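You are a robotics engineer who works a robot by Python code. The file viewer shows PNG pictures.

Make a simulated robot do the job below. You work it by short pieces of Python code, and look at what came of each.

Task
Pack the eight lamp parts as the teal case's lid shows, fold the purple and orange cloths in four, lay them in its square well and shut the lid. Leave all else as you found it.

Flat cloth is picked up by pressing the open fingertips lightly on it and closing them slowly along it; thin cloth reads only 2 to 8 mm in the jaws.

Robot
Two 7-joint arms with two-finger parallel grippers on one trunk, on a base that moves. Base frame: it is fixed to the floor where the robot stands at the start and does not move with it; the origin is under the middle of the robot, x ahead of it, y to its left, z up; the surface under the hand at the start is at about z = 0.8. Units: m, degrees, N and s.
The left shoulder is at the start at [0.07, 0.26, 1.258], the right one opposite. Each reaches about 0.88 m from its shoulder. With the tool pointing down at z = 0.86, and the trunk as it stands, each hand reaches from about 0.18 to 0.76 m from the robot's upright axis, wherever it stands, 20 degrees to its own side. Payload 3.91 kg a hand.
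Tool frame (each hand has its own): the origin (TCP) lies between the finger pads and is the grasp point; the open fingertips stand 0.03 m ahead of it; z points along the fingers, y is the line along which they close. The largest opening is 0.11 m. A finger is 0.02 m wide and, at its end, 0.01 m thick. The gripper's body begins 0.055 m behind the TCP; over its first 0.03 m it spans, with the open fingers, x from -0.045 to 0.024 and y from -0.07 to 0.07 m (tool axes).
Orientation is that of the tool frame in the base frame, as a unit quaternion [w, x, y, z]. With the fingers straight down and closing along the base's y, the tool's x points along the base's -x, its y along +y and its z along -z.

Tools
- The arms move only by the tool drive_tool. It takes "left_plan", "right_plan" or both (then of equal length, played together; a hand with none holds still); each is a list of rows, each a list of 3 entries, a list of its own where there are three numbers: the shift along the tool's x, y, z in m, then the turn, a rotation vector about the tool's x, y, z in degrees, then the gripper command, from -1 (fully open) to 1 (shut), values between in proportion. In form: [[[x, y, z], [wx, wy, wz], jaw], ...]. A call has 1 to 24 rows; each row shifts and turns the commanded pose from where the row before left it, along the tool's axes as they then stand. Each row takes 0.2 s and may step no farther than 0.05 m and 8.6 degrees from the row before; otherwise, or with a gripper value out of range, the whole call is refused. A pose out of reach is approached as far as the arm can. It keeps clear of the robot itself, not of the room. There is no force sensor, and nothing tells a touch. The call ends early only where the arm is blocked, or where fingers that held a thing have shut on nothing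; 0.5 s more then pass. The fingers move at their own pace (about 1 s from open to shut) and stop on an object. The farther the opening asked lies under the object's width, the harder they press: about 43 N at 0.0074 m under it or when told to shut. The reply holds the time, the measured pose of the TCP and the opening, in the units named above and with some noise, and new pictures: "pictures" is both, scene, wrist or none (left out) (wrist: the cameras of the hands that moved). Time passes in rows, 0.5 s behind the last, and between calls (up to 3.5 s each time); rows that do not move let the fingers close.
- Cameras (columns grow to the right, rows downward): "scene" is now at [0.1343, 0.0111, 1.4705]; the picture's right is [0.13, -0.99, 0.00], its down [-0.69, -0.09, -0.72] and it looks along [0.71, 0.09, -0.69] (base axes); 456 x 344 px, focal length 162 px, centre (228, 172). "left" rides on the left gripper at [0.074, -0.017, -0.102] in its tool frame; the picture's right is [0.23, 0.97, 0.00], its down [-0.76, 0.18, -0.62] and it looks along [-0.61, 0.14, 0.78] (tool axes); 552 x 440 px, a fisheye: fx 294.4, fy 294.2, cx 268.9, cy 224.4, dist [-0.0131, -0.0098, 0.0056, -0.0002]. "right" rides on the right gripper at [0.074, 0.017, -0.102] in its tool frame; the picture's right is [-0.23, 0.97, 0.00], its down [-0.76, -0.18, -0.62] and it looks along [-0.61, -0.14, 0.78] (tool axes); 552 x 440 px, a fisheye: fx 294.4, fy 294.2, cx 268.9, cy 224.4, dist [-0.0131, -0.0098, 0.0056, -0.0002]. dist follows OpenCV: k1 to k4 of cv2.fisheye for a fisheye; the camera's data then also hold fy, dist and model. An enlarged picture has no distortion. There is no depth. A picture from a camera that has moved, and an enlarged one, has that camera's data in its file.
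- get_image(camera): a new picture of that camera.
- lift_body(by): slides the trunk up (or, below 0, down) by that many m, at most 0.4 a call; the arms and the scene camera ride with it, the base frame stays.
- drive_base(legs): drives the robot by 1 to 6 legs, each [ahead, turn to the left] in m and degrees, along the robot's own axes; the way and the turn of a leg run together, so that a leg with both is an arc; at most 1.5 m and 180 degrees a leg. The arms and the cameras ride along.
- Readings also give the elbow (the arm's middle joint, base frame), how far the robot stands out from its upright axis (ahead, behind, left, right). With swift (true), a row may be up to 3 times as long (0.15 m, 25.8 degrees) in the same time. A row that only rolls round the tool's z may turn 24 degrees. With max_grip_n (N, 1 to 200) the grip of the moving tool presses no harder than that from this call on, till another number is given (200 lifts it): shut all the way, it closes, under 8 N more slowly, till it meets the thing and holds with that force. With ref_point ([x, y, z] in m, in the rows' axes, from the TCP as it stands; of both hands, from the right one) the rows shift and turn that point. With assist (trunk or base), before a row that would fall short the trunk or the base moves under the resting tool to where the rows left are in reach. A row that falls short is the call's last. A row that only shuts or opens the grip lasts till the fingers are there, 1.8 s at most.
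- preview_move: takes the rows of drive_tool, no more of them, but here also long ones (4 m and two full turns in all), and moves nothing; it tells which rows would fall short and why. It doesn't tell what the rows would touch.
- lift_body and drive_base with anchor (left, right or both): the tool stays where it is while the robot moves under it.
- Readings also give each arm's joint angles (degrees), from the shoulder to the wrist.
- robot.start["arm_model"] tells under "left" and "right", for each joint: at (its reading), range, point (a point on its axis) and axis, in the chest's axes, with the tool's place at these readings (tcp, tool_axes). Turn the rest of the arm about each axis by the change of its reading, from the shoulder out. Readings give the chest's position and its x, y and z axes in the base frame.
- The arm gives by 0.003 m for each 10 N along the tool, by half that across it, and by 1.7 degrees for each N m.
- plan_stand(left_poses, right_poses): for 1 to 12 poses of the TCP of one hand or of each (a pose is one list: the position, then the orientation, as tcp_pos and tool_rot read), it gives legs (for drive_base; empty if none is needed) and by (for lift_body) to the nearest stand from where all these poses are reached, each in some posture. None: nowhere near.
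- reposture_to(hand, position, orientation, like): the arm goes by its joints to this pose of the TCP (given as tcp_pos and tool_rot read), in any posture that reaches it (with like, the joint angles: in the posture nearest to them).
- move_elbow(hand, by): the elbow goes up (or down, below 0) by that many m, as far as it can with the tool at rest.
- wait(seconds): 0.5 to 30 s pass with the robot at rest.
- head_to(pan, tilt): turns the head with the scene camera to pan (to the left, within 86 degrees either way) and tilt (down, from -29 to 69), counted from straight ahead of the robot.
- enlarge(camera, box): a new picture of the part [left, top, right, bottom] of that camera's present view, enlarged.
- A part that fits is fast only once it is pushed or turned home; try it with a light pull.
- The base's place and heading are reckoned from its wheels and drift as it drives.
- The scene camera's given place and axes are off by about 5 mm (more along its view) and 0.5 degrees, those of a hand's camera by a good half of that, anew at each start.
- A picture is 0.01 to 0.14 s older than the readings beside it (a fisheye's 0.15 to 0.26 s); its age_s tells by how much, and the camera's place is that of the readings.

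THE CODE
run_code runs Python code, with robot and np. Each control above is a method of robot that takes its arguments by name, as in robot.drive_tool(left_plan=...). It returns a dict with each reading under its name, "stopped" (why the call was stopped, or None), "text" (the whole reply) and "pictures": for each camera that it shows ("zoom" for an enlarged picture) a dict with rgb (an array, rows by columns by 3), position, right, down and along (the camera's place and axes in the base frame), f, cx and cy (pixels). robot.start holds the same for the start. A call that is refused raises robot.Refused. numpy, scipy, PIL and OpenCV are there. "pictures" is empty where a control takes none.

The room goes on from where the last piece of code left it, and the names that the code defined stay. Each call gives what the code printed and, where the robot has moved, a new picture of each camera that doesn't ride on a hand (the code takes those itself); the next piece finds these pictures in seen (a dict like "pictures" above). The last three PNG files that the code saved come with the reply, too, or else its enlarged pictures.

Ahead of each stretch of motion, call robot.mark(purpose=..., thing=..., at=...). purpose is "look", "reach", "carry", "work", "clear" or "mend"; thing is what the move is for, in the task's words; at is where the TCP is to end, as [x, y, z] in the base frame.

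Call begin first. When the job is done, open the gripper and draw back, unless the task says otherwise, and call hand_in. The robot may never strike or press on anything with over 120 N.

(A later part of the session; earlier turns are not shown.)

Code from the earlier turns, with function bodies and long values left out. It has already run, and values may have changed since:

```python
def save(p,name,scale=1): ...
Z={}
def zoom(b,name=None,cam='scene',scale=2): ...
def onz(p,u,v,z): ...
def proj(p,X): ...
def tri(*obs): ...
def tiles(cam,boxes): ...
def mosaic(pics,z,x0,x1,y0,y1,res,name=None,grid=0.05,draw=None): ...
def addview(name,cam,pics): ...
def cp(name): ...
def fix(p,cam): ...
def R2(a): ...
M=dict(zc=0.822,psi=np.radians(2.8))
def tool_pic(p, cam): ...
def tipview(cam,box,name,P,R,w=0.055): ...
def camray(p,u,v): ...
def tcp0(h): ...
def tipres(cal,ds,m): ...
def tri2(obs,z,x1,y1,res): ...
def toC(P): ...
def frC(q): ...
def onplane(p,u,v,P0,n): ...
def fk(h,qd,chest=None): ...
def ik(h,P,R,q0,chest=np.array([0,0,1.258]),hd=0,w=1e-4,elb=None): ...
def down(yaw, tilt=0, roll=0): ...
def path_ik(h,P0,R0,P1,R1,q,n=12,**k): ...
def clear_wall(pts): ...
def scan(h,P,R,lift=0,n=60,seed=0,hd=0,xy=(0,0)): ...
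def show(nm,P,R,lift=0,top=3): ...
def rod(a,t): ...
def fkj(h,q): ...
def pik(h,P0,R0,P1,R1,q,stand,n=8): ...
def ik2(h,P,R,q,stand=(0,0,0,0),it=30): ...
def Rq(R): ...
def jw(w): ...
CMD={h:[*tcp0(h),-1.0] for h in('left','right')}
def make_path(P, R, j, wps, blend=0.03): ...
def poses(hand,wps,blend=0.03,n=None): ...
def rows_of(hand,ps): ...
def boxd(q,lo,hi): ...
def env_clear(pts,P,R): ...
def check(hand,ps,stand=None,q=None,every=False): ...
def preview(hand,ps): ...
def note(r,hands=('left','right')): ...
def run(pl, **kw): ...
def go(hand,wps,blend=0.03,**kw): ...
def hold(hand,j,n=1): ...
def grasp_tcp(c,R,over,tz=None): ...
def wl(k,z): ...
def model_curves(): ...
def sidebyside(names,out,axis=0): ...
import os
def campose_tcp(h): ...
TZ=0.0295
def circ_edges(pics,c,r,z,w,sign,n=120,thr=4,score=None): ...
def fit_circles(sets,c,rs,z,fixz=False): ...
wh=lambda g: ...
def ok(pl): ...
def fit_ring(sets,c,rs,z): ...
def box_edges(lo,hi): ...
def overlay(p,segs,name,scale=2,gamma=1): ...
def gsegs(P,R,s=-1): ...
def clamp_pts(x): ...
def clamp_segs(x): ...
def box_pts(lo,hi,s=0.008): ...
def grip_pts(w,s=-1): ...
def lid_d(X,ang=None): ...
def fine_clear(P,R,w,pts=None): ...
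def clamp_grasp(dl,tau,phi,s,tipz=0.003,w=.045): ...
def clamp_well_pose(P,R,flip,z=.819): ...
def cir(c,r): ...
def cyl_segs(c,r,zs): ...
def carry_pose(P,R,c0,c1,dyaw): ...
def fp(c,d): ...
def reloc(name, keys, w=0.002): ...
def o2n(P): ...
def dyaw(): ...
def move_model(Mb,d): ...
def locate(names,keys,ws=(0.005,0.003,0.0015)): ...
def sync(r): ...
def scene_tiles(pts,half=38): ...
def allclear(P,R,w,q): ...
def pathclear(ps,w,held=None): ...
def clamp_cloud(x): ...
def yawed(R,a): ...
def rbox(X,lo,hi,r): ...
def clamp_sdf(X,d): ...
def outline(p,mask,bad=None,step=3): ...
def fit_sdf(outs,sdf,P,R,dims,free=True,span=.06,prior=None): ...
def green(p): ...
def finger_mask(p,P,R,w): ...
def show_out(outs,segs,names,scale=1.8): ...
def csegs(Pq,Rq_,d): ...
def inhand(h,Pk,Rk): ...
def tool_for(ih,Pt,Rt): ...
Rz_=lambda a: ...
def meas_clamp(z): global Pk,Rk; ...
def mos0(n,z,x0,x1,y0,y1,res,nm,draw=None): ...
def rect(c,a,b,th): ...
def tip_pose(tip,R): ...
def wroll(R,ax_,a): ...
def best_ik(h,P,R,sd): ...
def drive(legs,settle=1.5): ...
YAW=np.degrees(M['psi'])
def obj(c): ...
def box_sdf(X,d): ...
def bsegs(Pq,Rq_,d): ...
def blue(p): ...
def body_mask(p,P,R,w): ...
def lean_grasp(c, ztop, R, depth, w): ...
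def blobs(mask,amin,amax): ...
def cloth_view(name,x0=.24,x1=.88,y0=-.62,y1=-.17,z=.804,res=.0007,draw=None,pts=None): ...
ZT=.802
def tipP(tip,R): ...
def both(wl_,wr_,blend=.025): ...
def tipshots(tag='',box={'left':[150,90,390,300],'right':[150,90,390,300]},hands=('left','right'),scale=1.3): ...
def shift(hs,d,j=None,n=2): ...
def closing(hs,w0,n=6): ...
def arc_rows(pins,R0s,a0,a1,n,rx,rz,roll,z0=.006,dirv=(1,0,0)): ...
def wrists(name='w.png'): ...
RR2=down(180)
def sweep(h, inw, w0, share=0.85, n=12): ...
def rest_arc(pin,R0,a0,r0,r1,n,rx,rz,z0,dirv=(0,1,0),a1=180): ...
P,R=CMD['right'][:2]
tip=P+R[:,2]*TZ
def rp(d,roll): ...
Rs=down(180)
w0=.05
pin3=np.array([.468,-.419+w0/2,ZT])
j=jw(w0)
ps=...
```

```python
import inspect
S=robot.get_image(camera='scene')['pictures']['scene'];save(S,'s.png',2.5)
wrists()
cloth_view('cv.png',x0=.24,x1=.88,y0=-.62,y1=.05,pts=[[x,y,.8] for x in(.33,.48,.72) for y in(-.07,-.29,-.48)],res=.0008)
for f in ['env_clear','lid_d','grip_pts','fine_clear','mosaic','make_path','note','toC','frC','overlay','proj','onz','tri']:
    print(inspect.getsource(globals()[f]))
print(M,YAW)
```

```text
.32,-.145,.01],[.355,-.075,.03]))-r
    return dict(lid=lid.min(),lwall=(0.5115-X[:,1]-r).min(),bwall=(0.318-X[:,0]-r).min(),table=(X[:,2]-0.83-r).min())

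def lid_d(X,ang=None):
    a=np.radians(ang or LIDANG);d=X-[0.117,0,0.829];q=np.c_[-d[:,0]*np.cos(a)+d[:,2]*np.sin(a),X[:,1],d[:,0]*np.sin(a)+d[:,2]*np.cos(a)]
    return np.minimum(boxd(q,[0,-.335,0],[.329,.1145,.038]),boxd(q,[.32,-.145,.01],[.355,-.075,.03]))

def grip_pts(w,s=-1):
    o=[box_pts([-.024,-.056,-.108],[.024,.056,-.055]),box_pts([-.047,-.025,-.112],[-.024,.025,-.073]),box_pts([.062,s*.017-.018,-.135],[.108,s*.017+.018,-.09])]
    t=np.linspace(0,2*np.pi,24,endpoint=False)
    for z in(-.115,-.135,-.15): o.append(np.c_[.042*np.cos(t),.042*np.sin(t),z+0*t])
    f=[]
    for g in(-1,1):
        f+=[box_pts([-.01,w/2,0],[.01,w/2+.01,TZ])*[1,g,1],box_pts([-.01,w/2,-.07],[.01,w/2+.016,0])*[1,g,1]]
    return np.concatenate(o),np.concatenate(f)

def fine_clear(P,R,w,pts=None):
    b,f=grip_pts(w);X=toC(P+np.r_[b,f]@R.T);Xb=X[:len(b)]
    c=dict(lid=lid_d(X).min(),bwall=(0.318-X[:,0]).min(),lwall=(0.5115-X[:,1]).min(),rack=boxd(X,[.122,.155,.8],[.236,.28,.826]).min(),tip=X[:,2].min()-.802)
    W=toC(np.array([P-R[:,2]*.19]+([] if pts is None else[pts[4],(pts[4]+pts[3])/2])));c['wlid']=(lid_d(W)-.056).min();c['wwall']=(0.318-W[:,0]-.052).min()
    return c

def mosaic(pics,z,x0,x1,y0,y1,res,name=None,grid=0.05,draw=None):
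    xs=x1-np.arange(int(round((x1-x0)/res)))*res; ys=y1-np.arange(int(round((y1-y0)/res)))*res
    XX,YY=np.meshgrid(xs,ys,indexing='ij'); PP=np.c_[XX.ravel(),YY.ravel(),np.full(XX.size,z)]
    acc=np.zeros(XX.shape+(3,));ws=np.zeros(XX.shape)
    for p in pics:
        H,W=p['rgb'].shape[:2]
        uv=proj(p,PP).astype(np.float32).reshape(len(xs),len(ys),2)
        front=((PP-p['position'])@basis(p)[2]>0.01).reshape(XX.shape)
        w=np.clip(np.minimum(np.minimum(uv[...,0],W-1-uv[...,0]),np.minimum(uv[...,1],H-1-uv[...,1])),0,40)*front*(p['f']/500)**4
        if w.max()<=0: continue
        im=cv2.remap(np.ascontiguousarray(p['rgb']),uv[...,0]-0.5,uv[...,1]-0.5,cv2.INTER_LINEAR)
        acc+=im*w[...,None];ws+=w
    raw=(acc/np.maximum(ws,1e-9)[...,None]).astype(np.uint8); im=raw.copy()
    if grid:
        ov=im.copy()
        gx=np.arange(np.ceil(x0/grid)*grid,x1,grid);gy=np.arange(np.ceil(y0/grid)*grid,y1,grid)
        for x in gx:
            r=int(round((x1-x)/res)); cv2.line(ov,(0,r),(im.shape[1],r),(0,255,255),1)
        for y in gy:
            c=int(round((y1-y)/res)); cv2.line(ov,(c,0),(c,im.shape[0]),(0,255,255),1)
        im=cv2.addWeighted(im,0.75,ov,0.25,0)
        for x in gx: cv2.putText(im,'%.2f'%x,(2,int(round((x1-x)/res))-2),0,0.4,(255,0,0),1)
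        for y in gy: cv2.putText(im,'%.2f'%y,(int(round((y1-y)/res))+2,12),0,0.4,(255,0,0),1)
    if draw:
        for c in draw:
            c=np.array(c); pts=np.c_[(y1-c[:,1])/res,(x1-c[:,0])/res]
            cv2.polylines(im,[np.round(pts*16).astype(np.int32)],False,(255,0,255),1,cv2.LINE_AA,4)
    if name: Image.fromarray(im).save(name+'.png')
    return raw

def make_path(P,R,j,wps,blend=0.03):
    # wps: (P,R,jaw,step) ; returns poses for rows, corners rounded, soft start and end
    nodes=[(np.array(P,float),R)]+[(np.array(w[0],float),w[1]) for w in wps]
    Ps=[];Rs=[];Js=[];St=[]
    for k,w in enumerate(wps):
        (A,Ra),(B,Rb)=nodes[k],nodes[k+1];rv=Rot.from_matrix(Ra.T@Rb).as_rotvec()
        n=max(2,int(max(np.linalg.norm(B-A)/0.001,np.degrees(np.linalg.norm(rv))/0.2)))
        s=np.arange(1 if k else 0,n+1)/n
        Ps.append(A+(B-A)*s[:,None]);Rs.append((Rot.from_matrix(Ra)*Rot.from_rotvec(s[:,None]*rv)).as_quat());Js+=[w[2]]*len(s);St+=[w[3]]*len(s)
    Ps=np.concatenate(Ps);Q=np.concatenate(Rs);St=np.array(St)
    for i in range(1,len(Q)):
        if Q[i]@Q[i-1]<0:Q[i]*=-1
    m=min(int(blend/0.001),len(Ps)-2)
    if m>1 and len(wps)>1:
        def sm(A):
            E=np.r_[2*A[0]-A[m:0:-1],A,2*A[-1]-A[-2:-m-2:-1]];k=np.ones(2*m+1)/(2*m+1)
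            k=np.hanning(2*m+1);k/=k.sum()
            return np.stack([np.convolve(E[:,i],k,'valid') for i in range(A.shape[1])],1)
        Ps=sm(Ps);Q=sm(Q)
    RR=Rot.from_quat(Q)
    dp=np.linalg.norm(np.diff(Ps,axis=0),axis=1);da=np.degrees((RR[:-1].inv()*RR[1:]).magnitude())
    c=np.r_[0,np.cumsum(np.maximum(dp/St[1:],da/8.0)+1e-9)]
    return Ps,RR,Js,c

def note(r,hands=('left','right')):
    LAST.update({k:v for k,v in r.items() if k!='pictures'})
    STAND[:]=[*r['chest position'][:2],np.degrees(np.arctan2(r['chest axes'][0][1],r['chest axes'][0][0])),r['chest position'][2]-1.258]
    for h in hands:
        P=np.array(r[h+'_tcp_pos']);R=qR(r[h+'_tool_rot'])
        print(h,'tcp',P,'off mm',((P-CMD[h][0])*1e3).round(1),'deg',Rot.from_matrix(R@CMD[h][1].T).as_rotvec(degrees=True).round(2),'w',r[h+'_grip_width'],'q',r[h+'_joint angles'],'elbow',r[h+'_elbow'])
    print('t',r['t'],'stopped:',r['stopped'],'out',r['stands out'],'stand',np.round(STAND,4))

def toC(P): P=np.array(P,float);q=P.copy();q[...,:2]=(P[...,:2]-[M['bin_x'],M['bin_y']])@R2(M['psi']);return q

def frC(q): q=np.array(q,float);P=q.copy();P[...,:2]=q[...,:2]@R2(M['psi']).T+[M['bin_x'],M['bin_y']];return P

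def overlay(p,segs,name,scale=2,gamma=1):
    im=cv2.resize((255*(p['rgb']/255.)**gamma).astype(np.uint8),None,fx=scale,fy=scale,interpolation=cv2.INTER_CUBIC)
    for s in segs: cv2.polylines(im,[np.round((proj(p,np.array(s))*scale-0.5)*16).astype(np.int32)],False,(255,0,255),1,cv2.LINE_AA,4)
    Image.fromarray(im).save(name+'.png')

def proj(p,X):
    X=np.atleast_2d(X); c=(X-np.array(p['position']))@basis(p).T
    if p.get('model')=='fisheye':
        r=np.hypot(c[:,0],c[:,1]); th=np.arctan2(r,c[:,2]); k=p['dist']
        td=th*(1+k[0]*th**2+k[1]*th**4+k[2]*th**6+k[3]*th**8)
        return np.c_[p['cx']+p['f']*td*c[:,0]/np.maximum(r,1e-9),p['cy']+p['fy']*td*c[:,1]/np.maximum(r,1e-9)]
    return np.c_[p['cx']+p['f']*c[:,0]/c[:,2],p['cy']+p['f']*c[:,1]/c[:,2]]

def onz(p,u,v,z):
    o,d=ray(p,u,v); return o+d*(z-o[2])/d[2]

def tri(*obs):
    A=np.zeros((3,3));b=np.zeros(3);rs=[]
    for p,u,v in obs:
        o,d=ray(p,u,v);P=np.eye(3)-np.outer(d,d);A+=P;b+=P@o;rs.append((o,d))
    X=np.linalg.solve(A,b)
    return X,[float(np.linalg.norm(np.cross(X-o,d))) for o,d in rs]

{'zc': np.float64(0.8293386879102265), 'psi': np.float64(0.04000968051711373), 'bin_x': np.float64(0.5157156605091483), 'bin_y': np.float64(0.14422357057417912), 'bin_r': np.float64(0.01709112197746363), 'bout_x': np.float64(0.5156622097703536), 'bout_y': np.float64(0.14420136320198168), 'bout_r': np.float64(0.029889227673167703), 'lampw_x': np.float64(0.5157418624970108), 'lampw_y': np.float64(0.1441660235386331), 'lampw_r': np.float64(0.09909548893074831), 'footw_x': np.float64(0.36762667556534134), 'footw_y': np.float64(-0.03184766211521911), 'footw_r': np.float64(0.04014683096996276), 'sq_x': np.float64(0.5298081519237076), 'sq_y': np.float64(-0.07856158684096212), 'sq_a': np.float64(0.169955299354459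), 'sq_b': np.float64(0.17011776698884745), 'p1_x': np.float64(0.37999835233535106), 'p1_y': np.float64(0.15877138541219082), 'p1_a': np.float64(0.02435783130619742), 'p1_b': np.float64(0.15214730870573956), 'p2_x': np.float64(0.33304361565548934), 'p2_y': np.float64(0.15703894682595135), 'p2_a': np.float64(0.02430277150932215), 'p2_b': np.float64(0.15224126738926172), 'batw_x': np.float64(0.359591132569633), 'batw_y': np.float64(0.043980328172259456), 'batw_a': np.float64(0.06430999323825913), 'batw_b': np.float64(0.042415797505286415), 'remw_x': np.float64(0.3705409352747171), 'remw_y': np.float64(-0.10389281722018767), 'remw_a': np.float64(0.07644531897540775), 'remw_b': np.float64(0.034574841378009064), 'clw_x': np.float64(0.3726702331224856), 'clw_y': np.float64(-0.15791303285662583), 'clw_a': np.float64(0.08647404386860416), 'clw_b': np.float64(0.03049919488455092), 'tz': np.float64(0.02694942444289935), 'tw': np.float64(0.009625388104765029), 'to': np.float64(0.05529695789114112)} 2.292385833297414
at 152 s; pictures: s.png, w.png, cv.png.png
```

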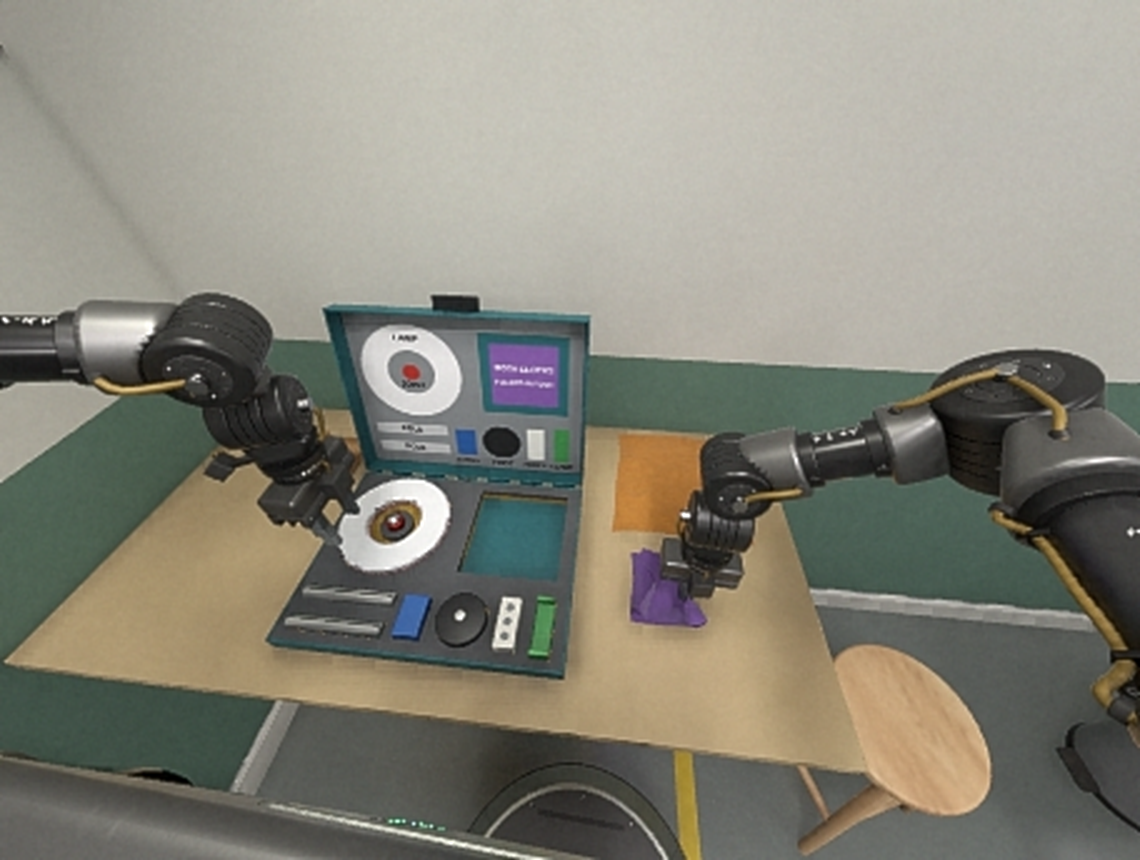

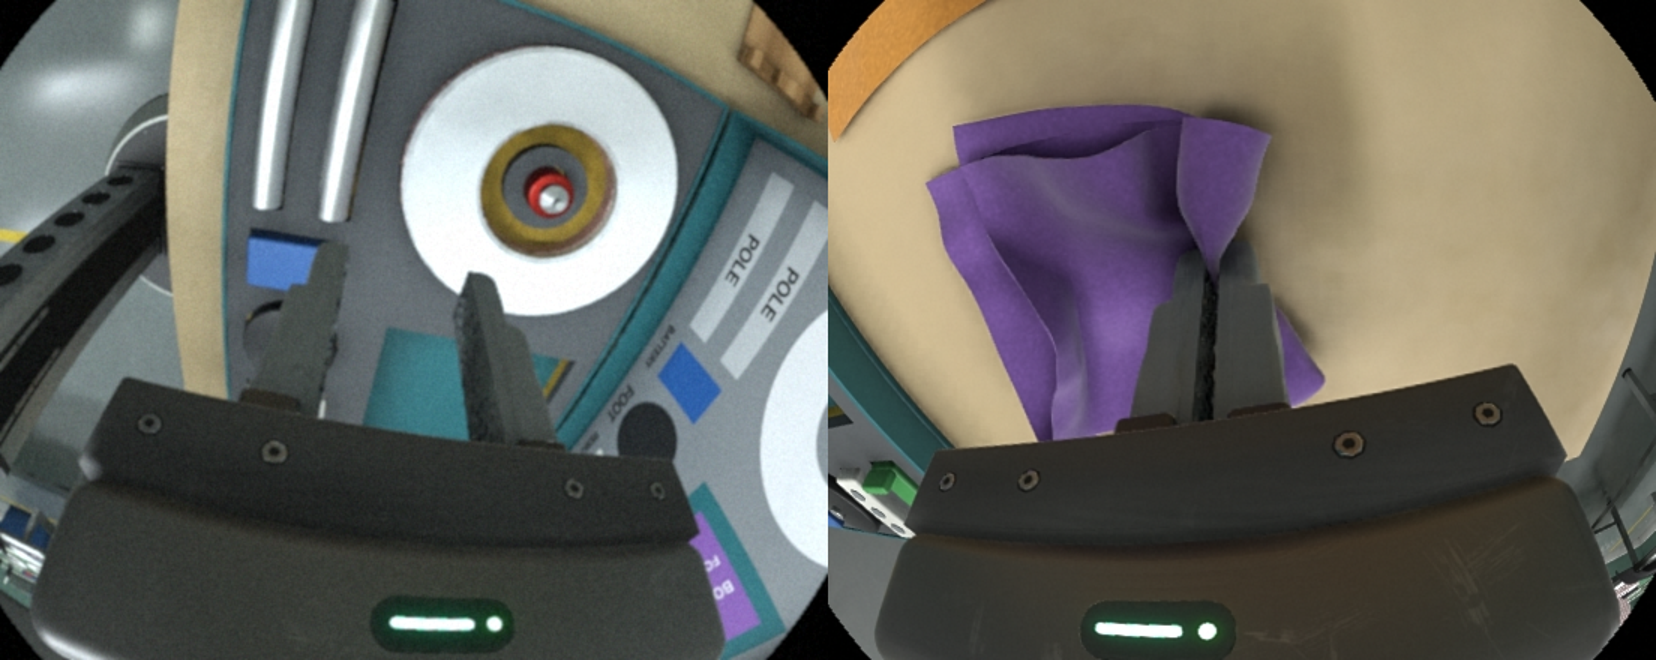

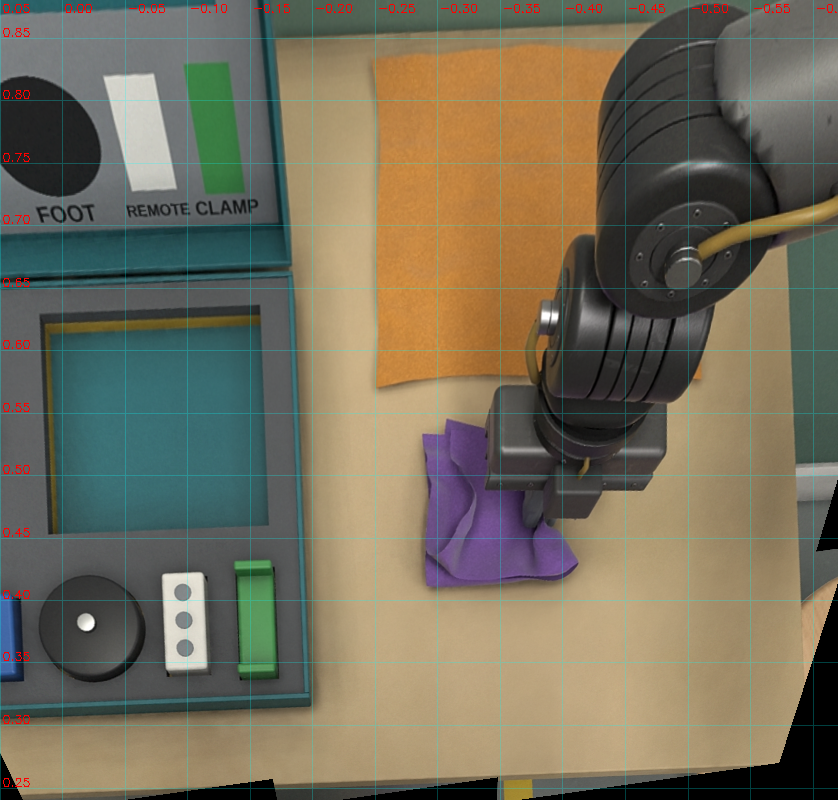

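```python
Rs=down(180)
R1=wroll(Rs,[-1,0,0],-6);R2_=wroll(Rs,[-1,0,0],-14)
wps=[(tipP([.468,-.372,.88],Rs),Rs,1,.022),(tipP([.475,-.34,.945],R1),R1,1,.03),(tipP([.49,-.27,.955],R2_),R2_,1,.03)]
ps=poses('right',wps,.03);check('right',ps);ok({'right':ps})
robot.mark(purpose='carry',thing='purple cloth',at=[.529,-.10,.845])
r=run({'right':ps+ps[-1:]})
wrists()
S=robot.get_image(camera='scene')['pictures']['scene']
u,v=proj(S,[.49,-.27,.91])[0];zoom([int(u-44),int(v-33),int(u+44),int(v+33)],'z1',scale=2)
```

```text
right 10 rows; ikerr 0.0001 q [ 100.   13. -110.  106.  -57.    4.    3.] elbow [ 0.455 -0.563  1.316] {'lid': 0.146, 'lwall': 0.879, 'bwall': 0.24, 'table': 0.064}
right tcp [ 0.4895 -0.2763  0.9829] off mm [-0.5  0.8 -0.7] deg [-0.22  0.13 -0.1 ] w 0.0026 q [100.5, 13.1, -110.0, 106.4, -56.5, 4.2, 4.0] elbow [0.457, -0.561, 1.318]
t 154.7 stopped: None out [0.58, 0.28, 0.64, 0.38] stand [ 0.0138 -0.2458  0.4183  0.0016]
at 156 s; pictures: scene, w.png, z1.png
```

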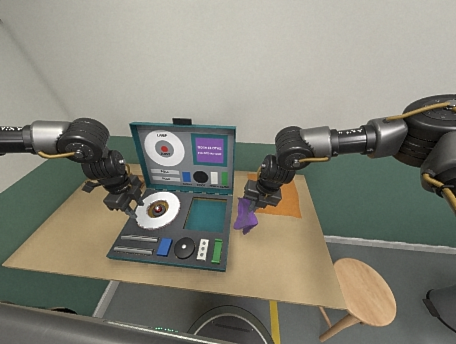

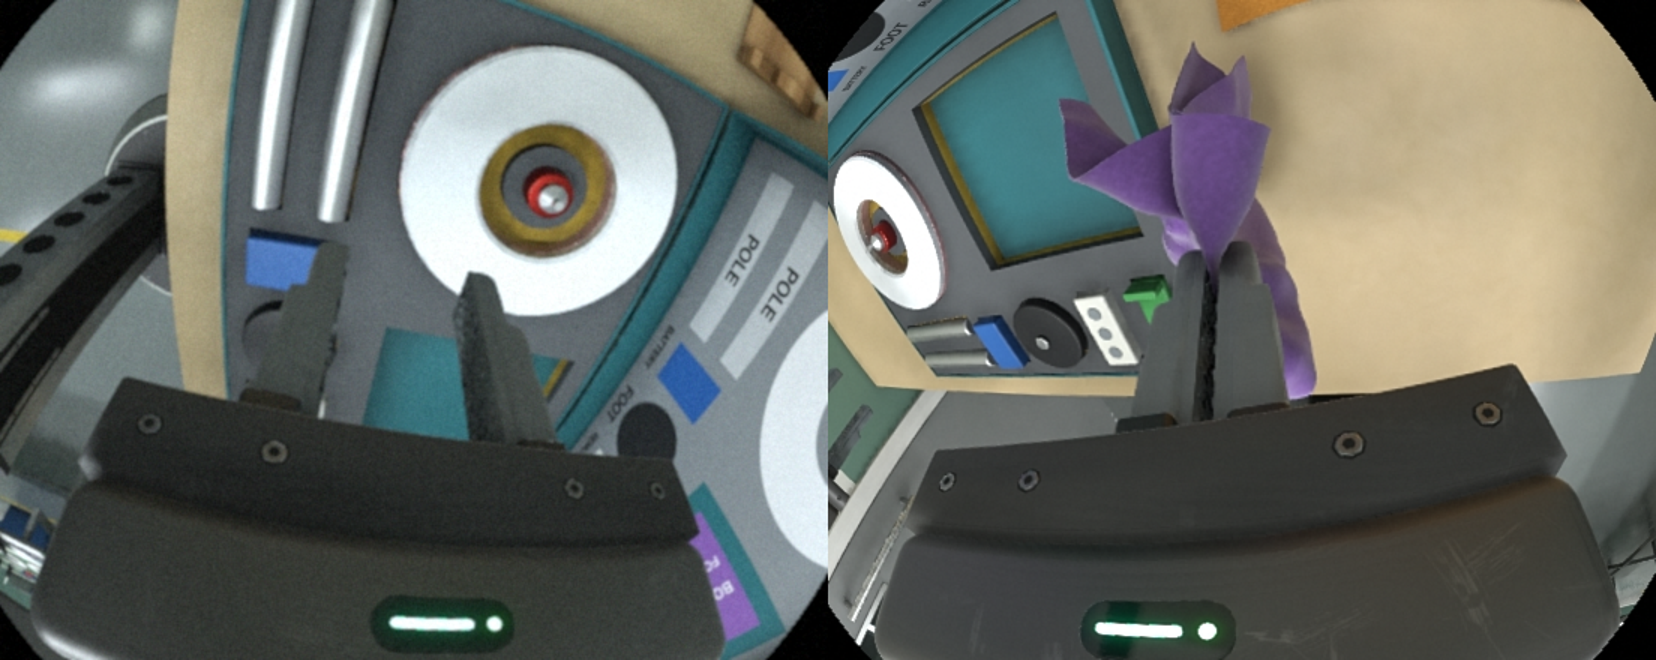

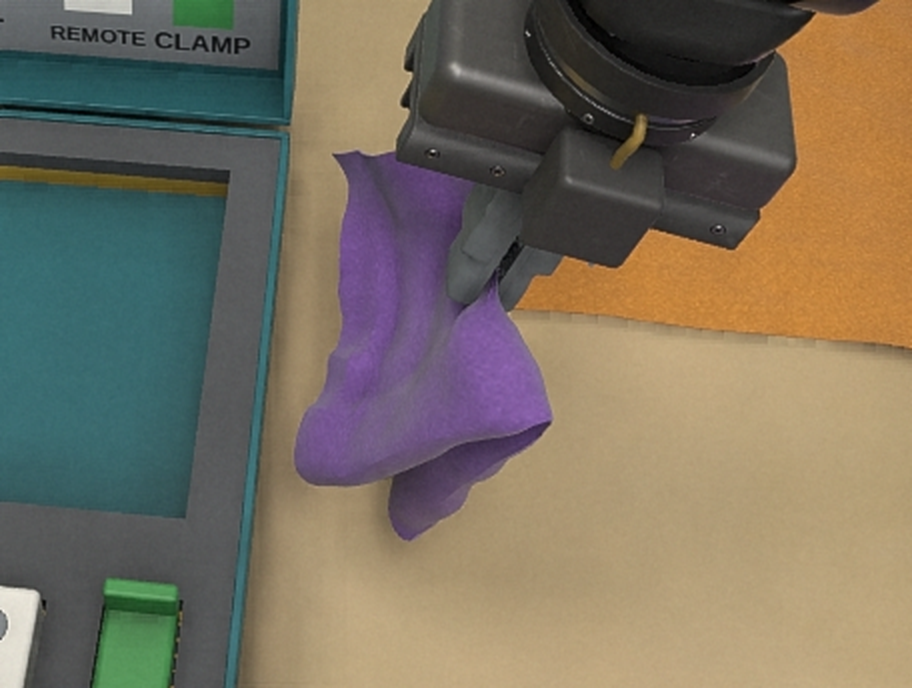

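```python
Rw=robot.get_image(camera='right')['pictures']['right']
zr=zoom([120,10,380,290],'z2',cam='right',scale=2)
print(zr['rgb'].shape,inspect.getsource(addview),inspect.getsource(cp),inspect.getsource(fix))
z1=Z['z1']
print(tri((z1,333/2,153/2),(Rw,154.7,66.7)))
print(tri((z1,550/2,423/2),(Rw,(1312-828)/1.5,390/1.5)))
for uv in [(410,540),(305,470),(550,423)]:
    print(uv,[onz(z1,uv[0]/2,uv[1]/2,z).round(3) for z in (.84,.86,.88,.90,.92,.94)])
for uv in [(1193,42),(1244,56),(1270,128)]:
    print(uv,[onz(Rw,(uv[0]-828)/1.5,uv[1]/1.5,z).round(3) for z in (.84,.86,.88,.90,.92,.94)])
```

```text
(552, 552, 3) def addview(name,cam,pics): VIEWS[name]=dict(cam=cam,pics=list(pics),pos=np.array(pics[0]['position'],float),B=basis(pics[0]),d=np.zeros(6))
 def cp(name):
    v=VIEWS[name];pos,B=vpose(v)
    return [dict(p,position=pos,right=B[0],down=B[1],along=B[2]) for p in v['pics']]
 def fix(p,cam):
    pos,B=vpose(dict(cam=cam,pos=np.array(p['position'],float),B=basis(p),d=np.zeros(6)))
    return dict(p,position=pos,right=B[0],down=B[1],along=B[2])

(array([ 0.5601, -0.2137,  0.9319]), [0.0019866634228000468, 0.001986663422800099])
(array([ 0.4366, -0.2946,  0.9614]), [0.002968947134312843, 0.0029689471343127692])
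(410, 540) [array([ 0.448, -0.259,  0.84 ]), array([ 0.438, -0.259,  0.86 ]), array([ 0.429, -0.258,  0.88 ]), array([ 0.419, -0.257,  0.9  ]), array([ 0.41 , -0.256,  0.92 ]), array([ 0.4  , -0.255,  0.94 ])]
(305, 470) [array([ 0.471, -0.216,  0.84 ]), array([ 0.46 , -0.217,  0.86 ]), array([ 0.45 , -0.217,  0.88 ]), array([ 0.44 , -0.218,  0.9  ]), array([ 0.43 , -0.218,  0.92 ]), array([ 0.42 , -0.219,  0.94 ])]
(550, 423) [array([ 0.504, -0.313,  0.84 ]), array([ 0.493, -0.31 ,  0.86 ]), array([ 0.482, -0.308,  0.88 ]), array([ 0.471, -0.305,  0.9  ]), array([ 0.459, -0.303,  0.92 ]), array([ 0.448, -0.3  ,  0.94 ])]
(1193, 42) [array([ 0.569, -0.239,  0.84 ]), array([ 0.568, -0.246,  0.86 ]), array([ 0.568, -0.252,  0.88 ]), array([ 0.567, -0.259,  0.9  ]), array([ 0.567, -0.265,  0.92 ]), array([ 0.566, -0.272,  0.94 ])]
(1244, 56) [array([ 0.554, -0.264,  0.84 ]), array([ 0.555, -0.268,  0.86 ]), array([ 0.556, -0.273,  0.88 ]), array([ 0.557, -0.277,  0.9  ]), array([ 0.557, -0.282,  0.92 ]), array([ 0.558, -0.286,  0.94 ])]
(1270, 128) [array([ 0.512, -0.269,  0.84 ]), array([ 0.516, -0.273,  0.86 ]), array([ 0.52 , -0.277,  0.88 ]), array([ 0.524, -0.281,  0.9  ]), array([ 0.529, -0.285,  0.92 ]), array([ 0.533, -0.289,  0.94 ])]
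at 156 s; pictures: z2.png
```

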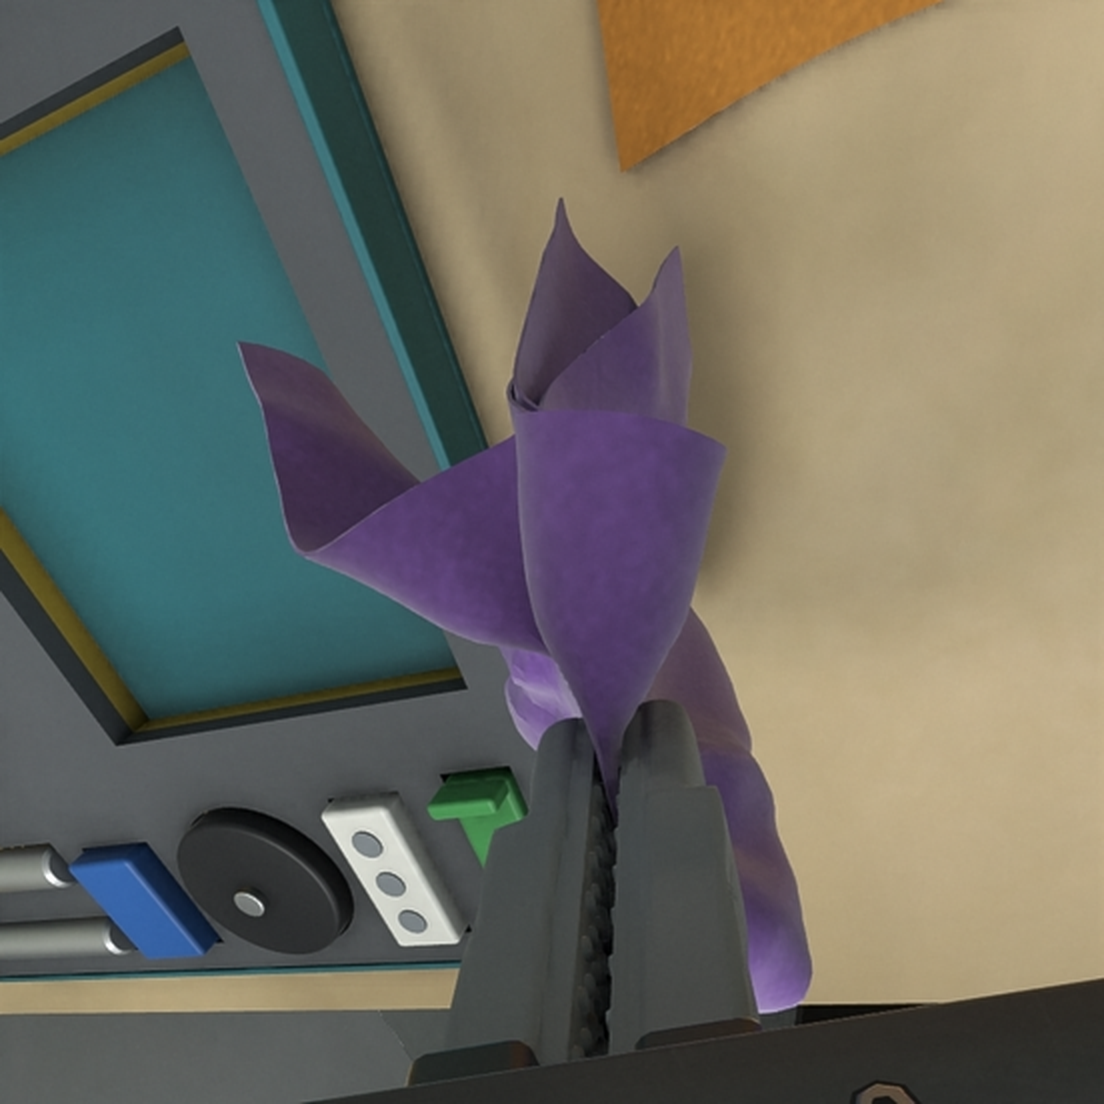

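```python
Rq_=wroll(down(182.3),[-1,0,0],-25)
def well(a,b,z): return np.array([*(np.array([M['sq_x'],M['sq_y']])+R2(M['psi'])@[a,b]),z])
A=-.007
T=[(well(A,-.06,.95),.04),(well(A,.043,.93),.035),(well(A,.044,.895),.016),(well(A,.018,.866),.014),(well(A,-.010,.838),.014),(well(A,-.027,.816),.012)]
ps=poses('right',[(tipP(t,Rq_),Rq_,1,s) for t,s in T],.02);check('right',ps);ok({'right':ps})
print(min(fine_clear(P,R,.003)['lid'] for P,R,j in ps),len(ps))
robot.mark(purpose='carry',thing='purple cloth',at=[float(t) for t in ps[-1][0]])
r=run({'right':ps+ps[-1:]})
wrists()
S=robot.get_image(camera='scene')['pictures']['scene']
u,v=proj(S,well(0,0,.82))[0];zoom([int(u-40),int(v-30),int(u+40),int(v+30)],'z1',scale=2)
```

```text
right 18 rows; ikerr 0.0000 q [  81.   -7. -116.   70.  -39.    4.  -12.] elbow [ 0.45  -0.429  1.188] {'lid': 0.029, 'lwall': 0.668, 'bwall': 0.2, 'table': 0.035}
0.03824008966662555 18
right tcp [ 0.5231 -0.1185  0.8415] off mm [-0.8 -0.2 -1.2] deg [-0.04  0.05 -0.06] w 0.0026 q [80.9, -7.0, -116.3, 70.1, -38.8, 4.0, -11.7] elbow [0.45, -0.429, 1.189]
t 159.7 stopped: None out [0.61, 0.28, 0.64, 0.32] stand [ 0.0138 -0.2457  0.424   0.0033]
at 160 s; pictures: scene, w.png, z1.png
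```

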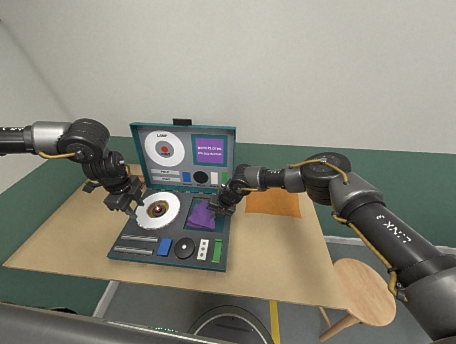

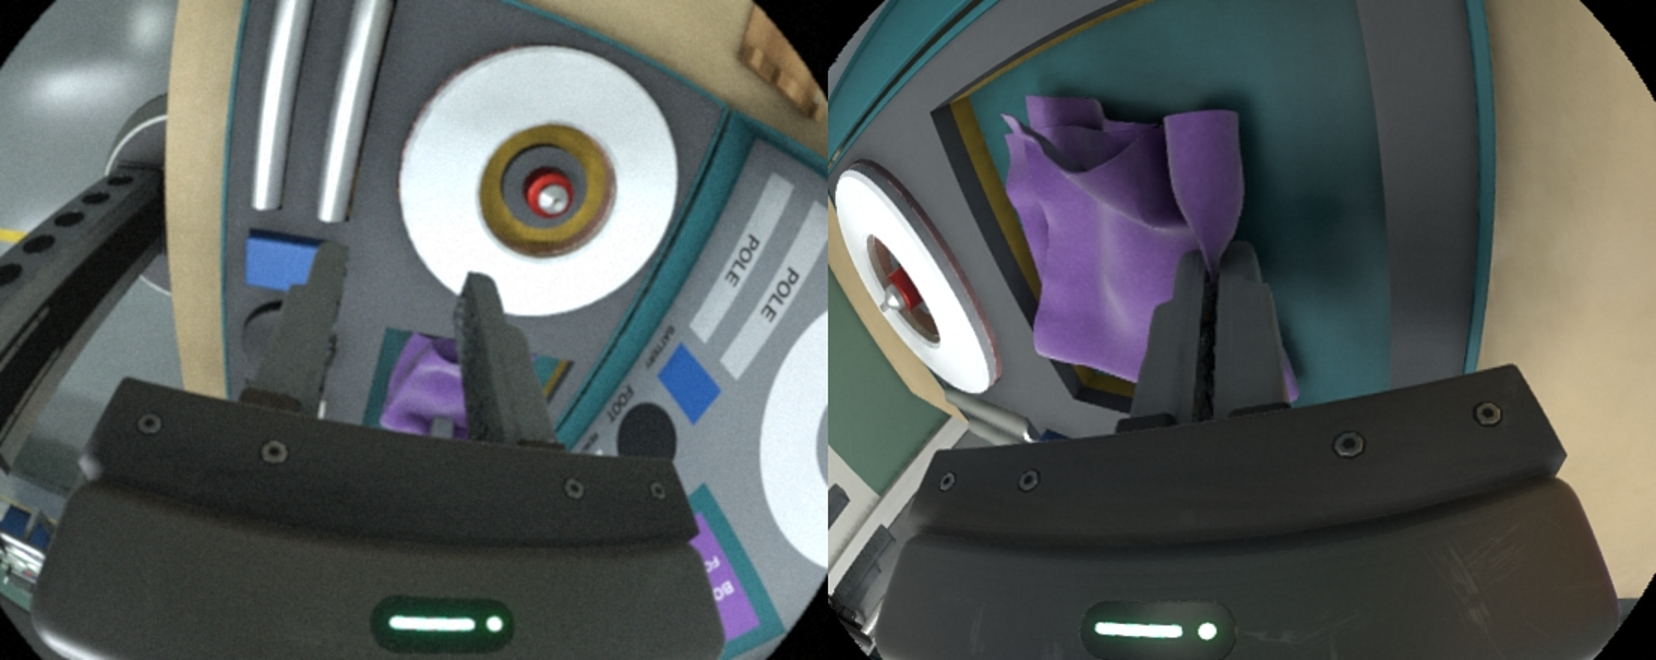

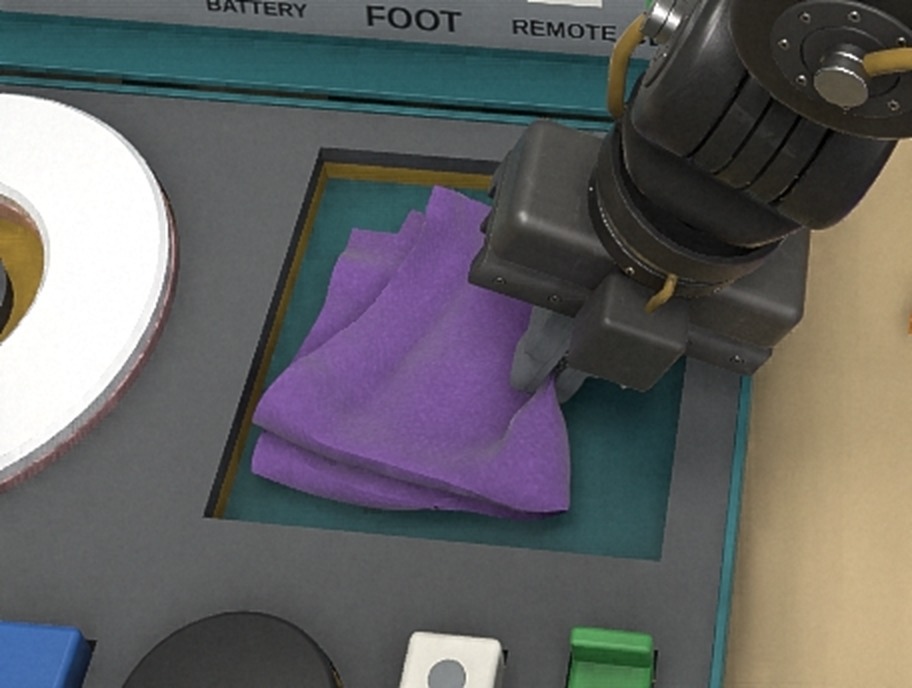

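```python
def Rr(a): return wroll(down(182.3),[-1,0,0],-a)
T=[(well(A,-.031,.814),24,1),(well(A,-.034,.816),22,jw(.014)),(well(A,-.037,.819),20,jw(.026)),(well(A,-.040,.824),18,jw(.036)),(well(A,-.043,.835),17,jw(.04)),(well(A,-.05,.856),16,jw(.04)),(well(A-.002,-.07,.885),15,jw(.04)),(well(A-.004,-.10,.91),13,jw(.04)),(well(A-.005,-.12,.92),12,jw(.04))]
ps=[(tipP(t,Rr(a)),Rr(a),j) for t,a,j in T];check('right',ps);ok({'right':ps})
robot.mark(purpose='clear',thing='purple cloth',at=[float(t) for t in ps[-1][0]])
r=run({'right':ps+ps[-1:]})
wrists()
S=robot.get_image(camera='scene')['pictures']['scene']
u,v=proj(S,well(0,0,.82))[0];zoom([int(u-40),int(v-30),int(u+40),int(v+30)],'z1',scale=2)
```

```text
right 9 rows; ikerr 0.0001 q [  97.   -0. -113.   87.  -55.    8.   -2.] elbow [ 0.462 -0.473  1.294] {'lid': 0.029, 'lwall': 0.738, 'bwall': 0.199, 'table': 0.035}
right tcp [ 0.5219 -0.2048  0.948 ] off mm [-0.7  0.3 -0.9] deg [-0.17 -0.2  -0.25] w 0.0403 q [97.6, -0.4, -113.7, 88.1, -54.5, 8.2, -1.3] elbow [0.462, -0.472, 1.296]
t 162.2 stopped: None out [0.61, 0.28, 0.64, 0.32] stand [ 0.0138 -0.2458  0.424  -0.0001]
at 162 s; pictures: scene, w.png, z1.png
```

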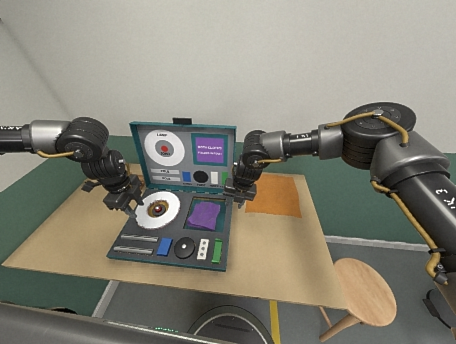

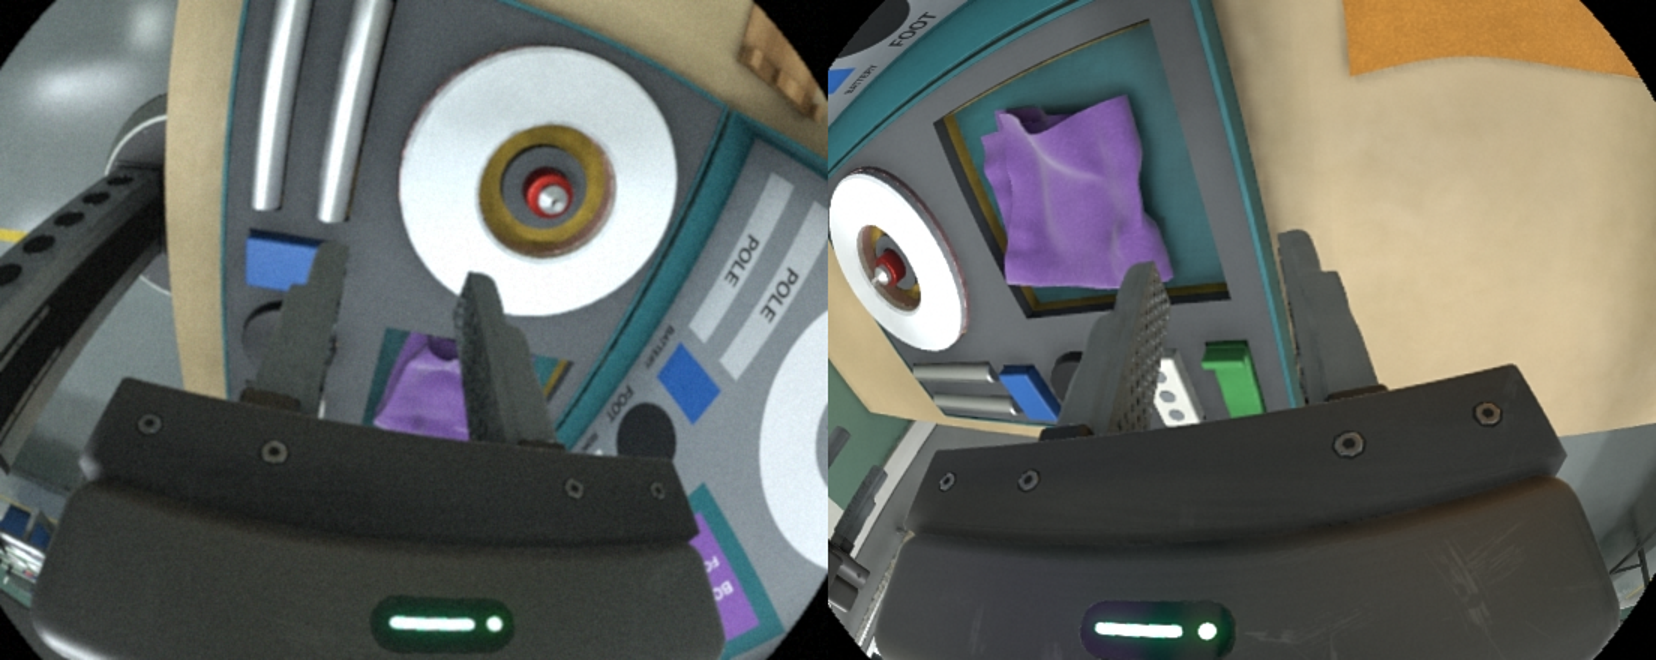

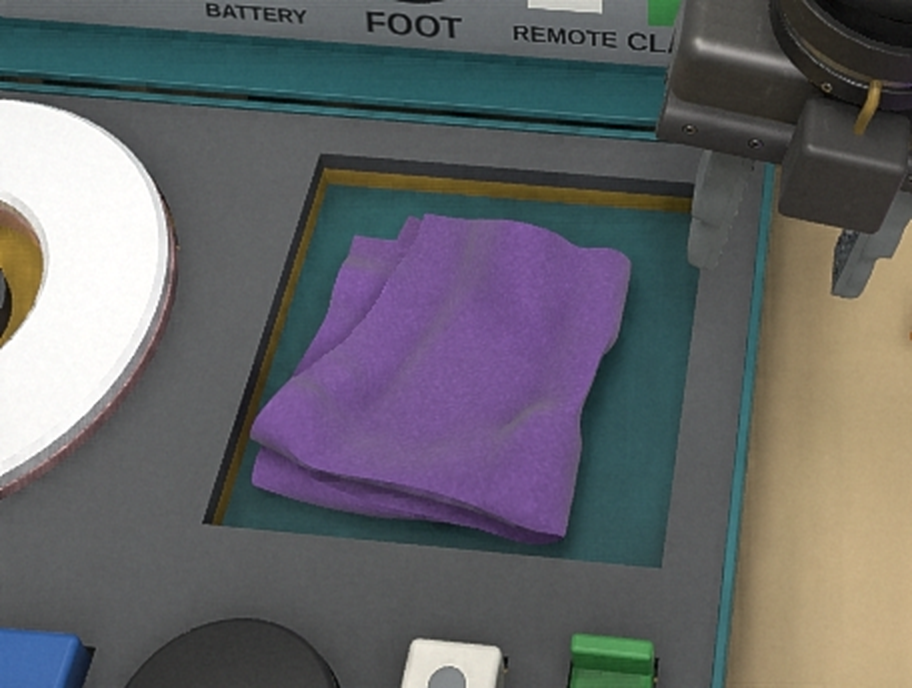

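```python
zr=zoom([80,40,250,210],'z2',cam='right',scale=2)
zl=zoom([230,190,400,310],'z3',cam='left',scale=2)
cloth_view('cv',x0=.40,x1=.88,y0=-.58,y1=.03,pts=[[x,y,.8] for x in(.52,.72) for y in(-.07,-.29,-.48)],res=.0006)
```

```text
at 162 s; pictures: z2.png, z3.png, cv.png
```

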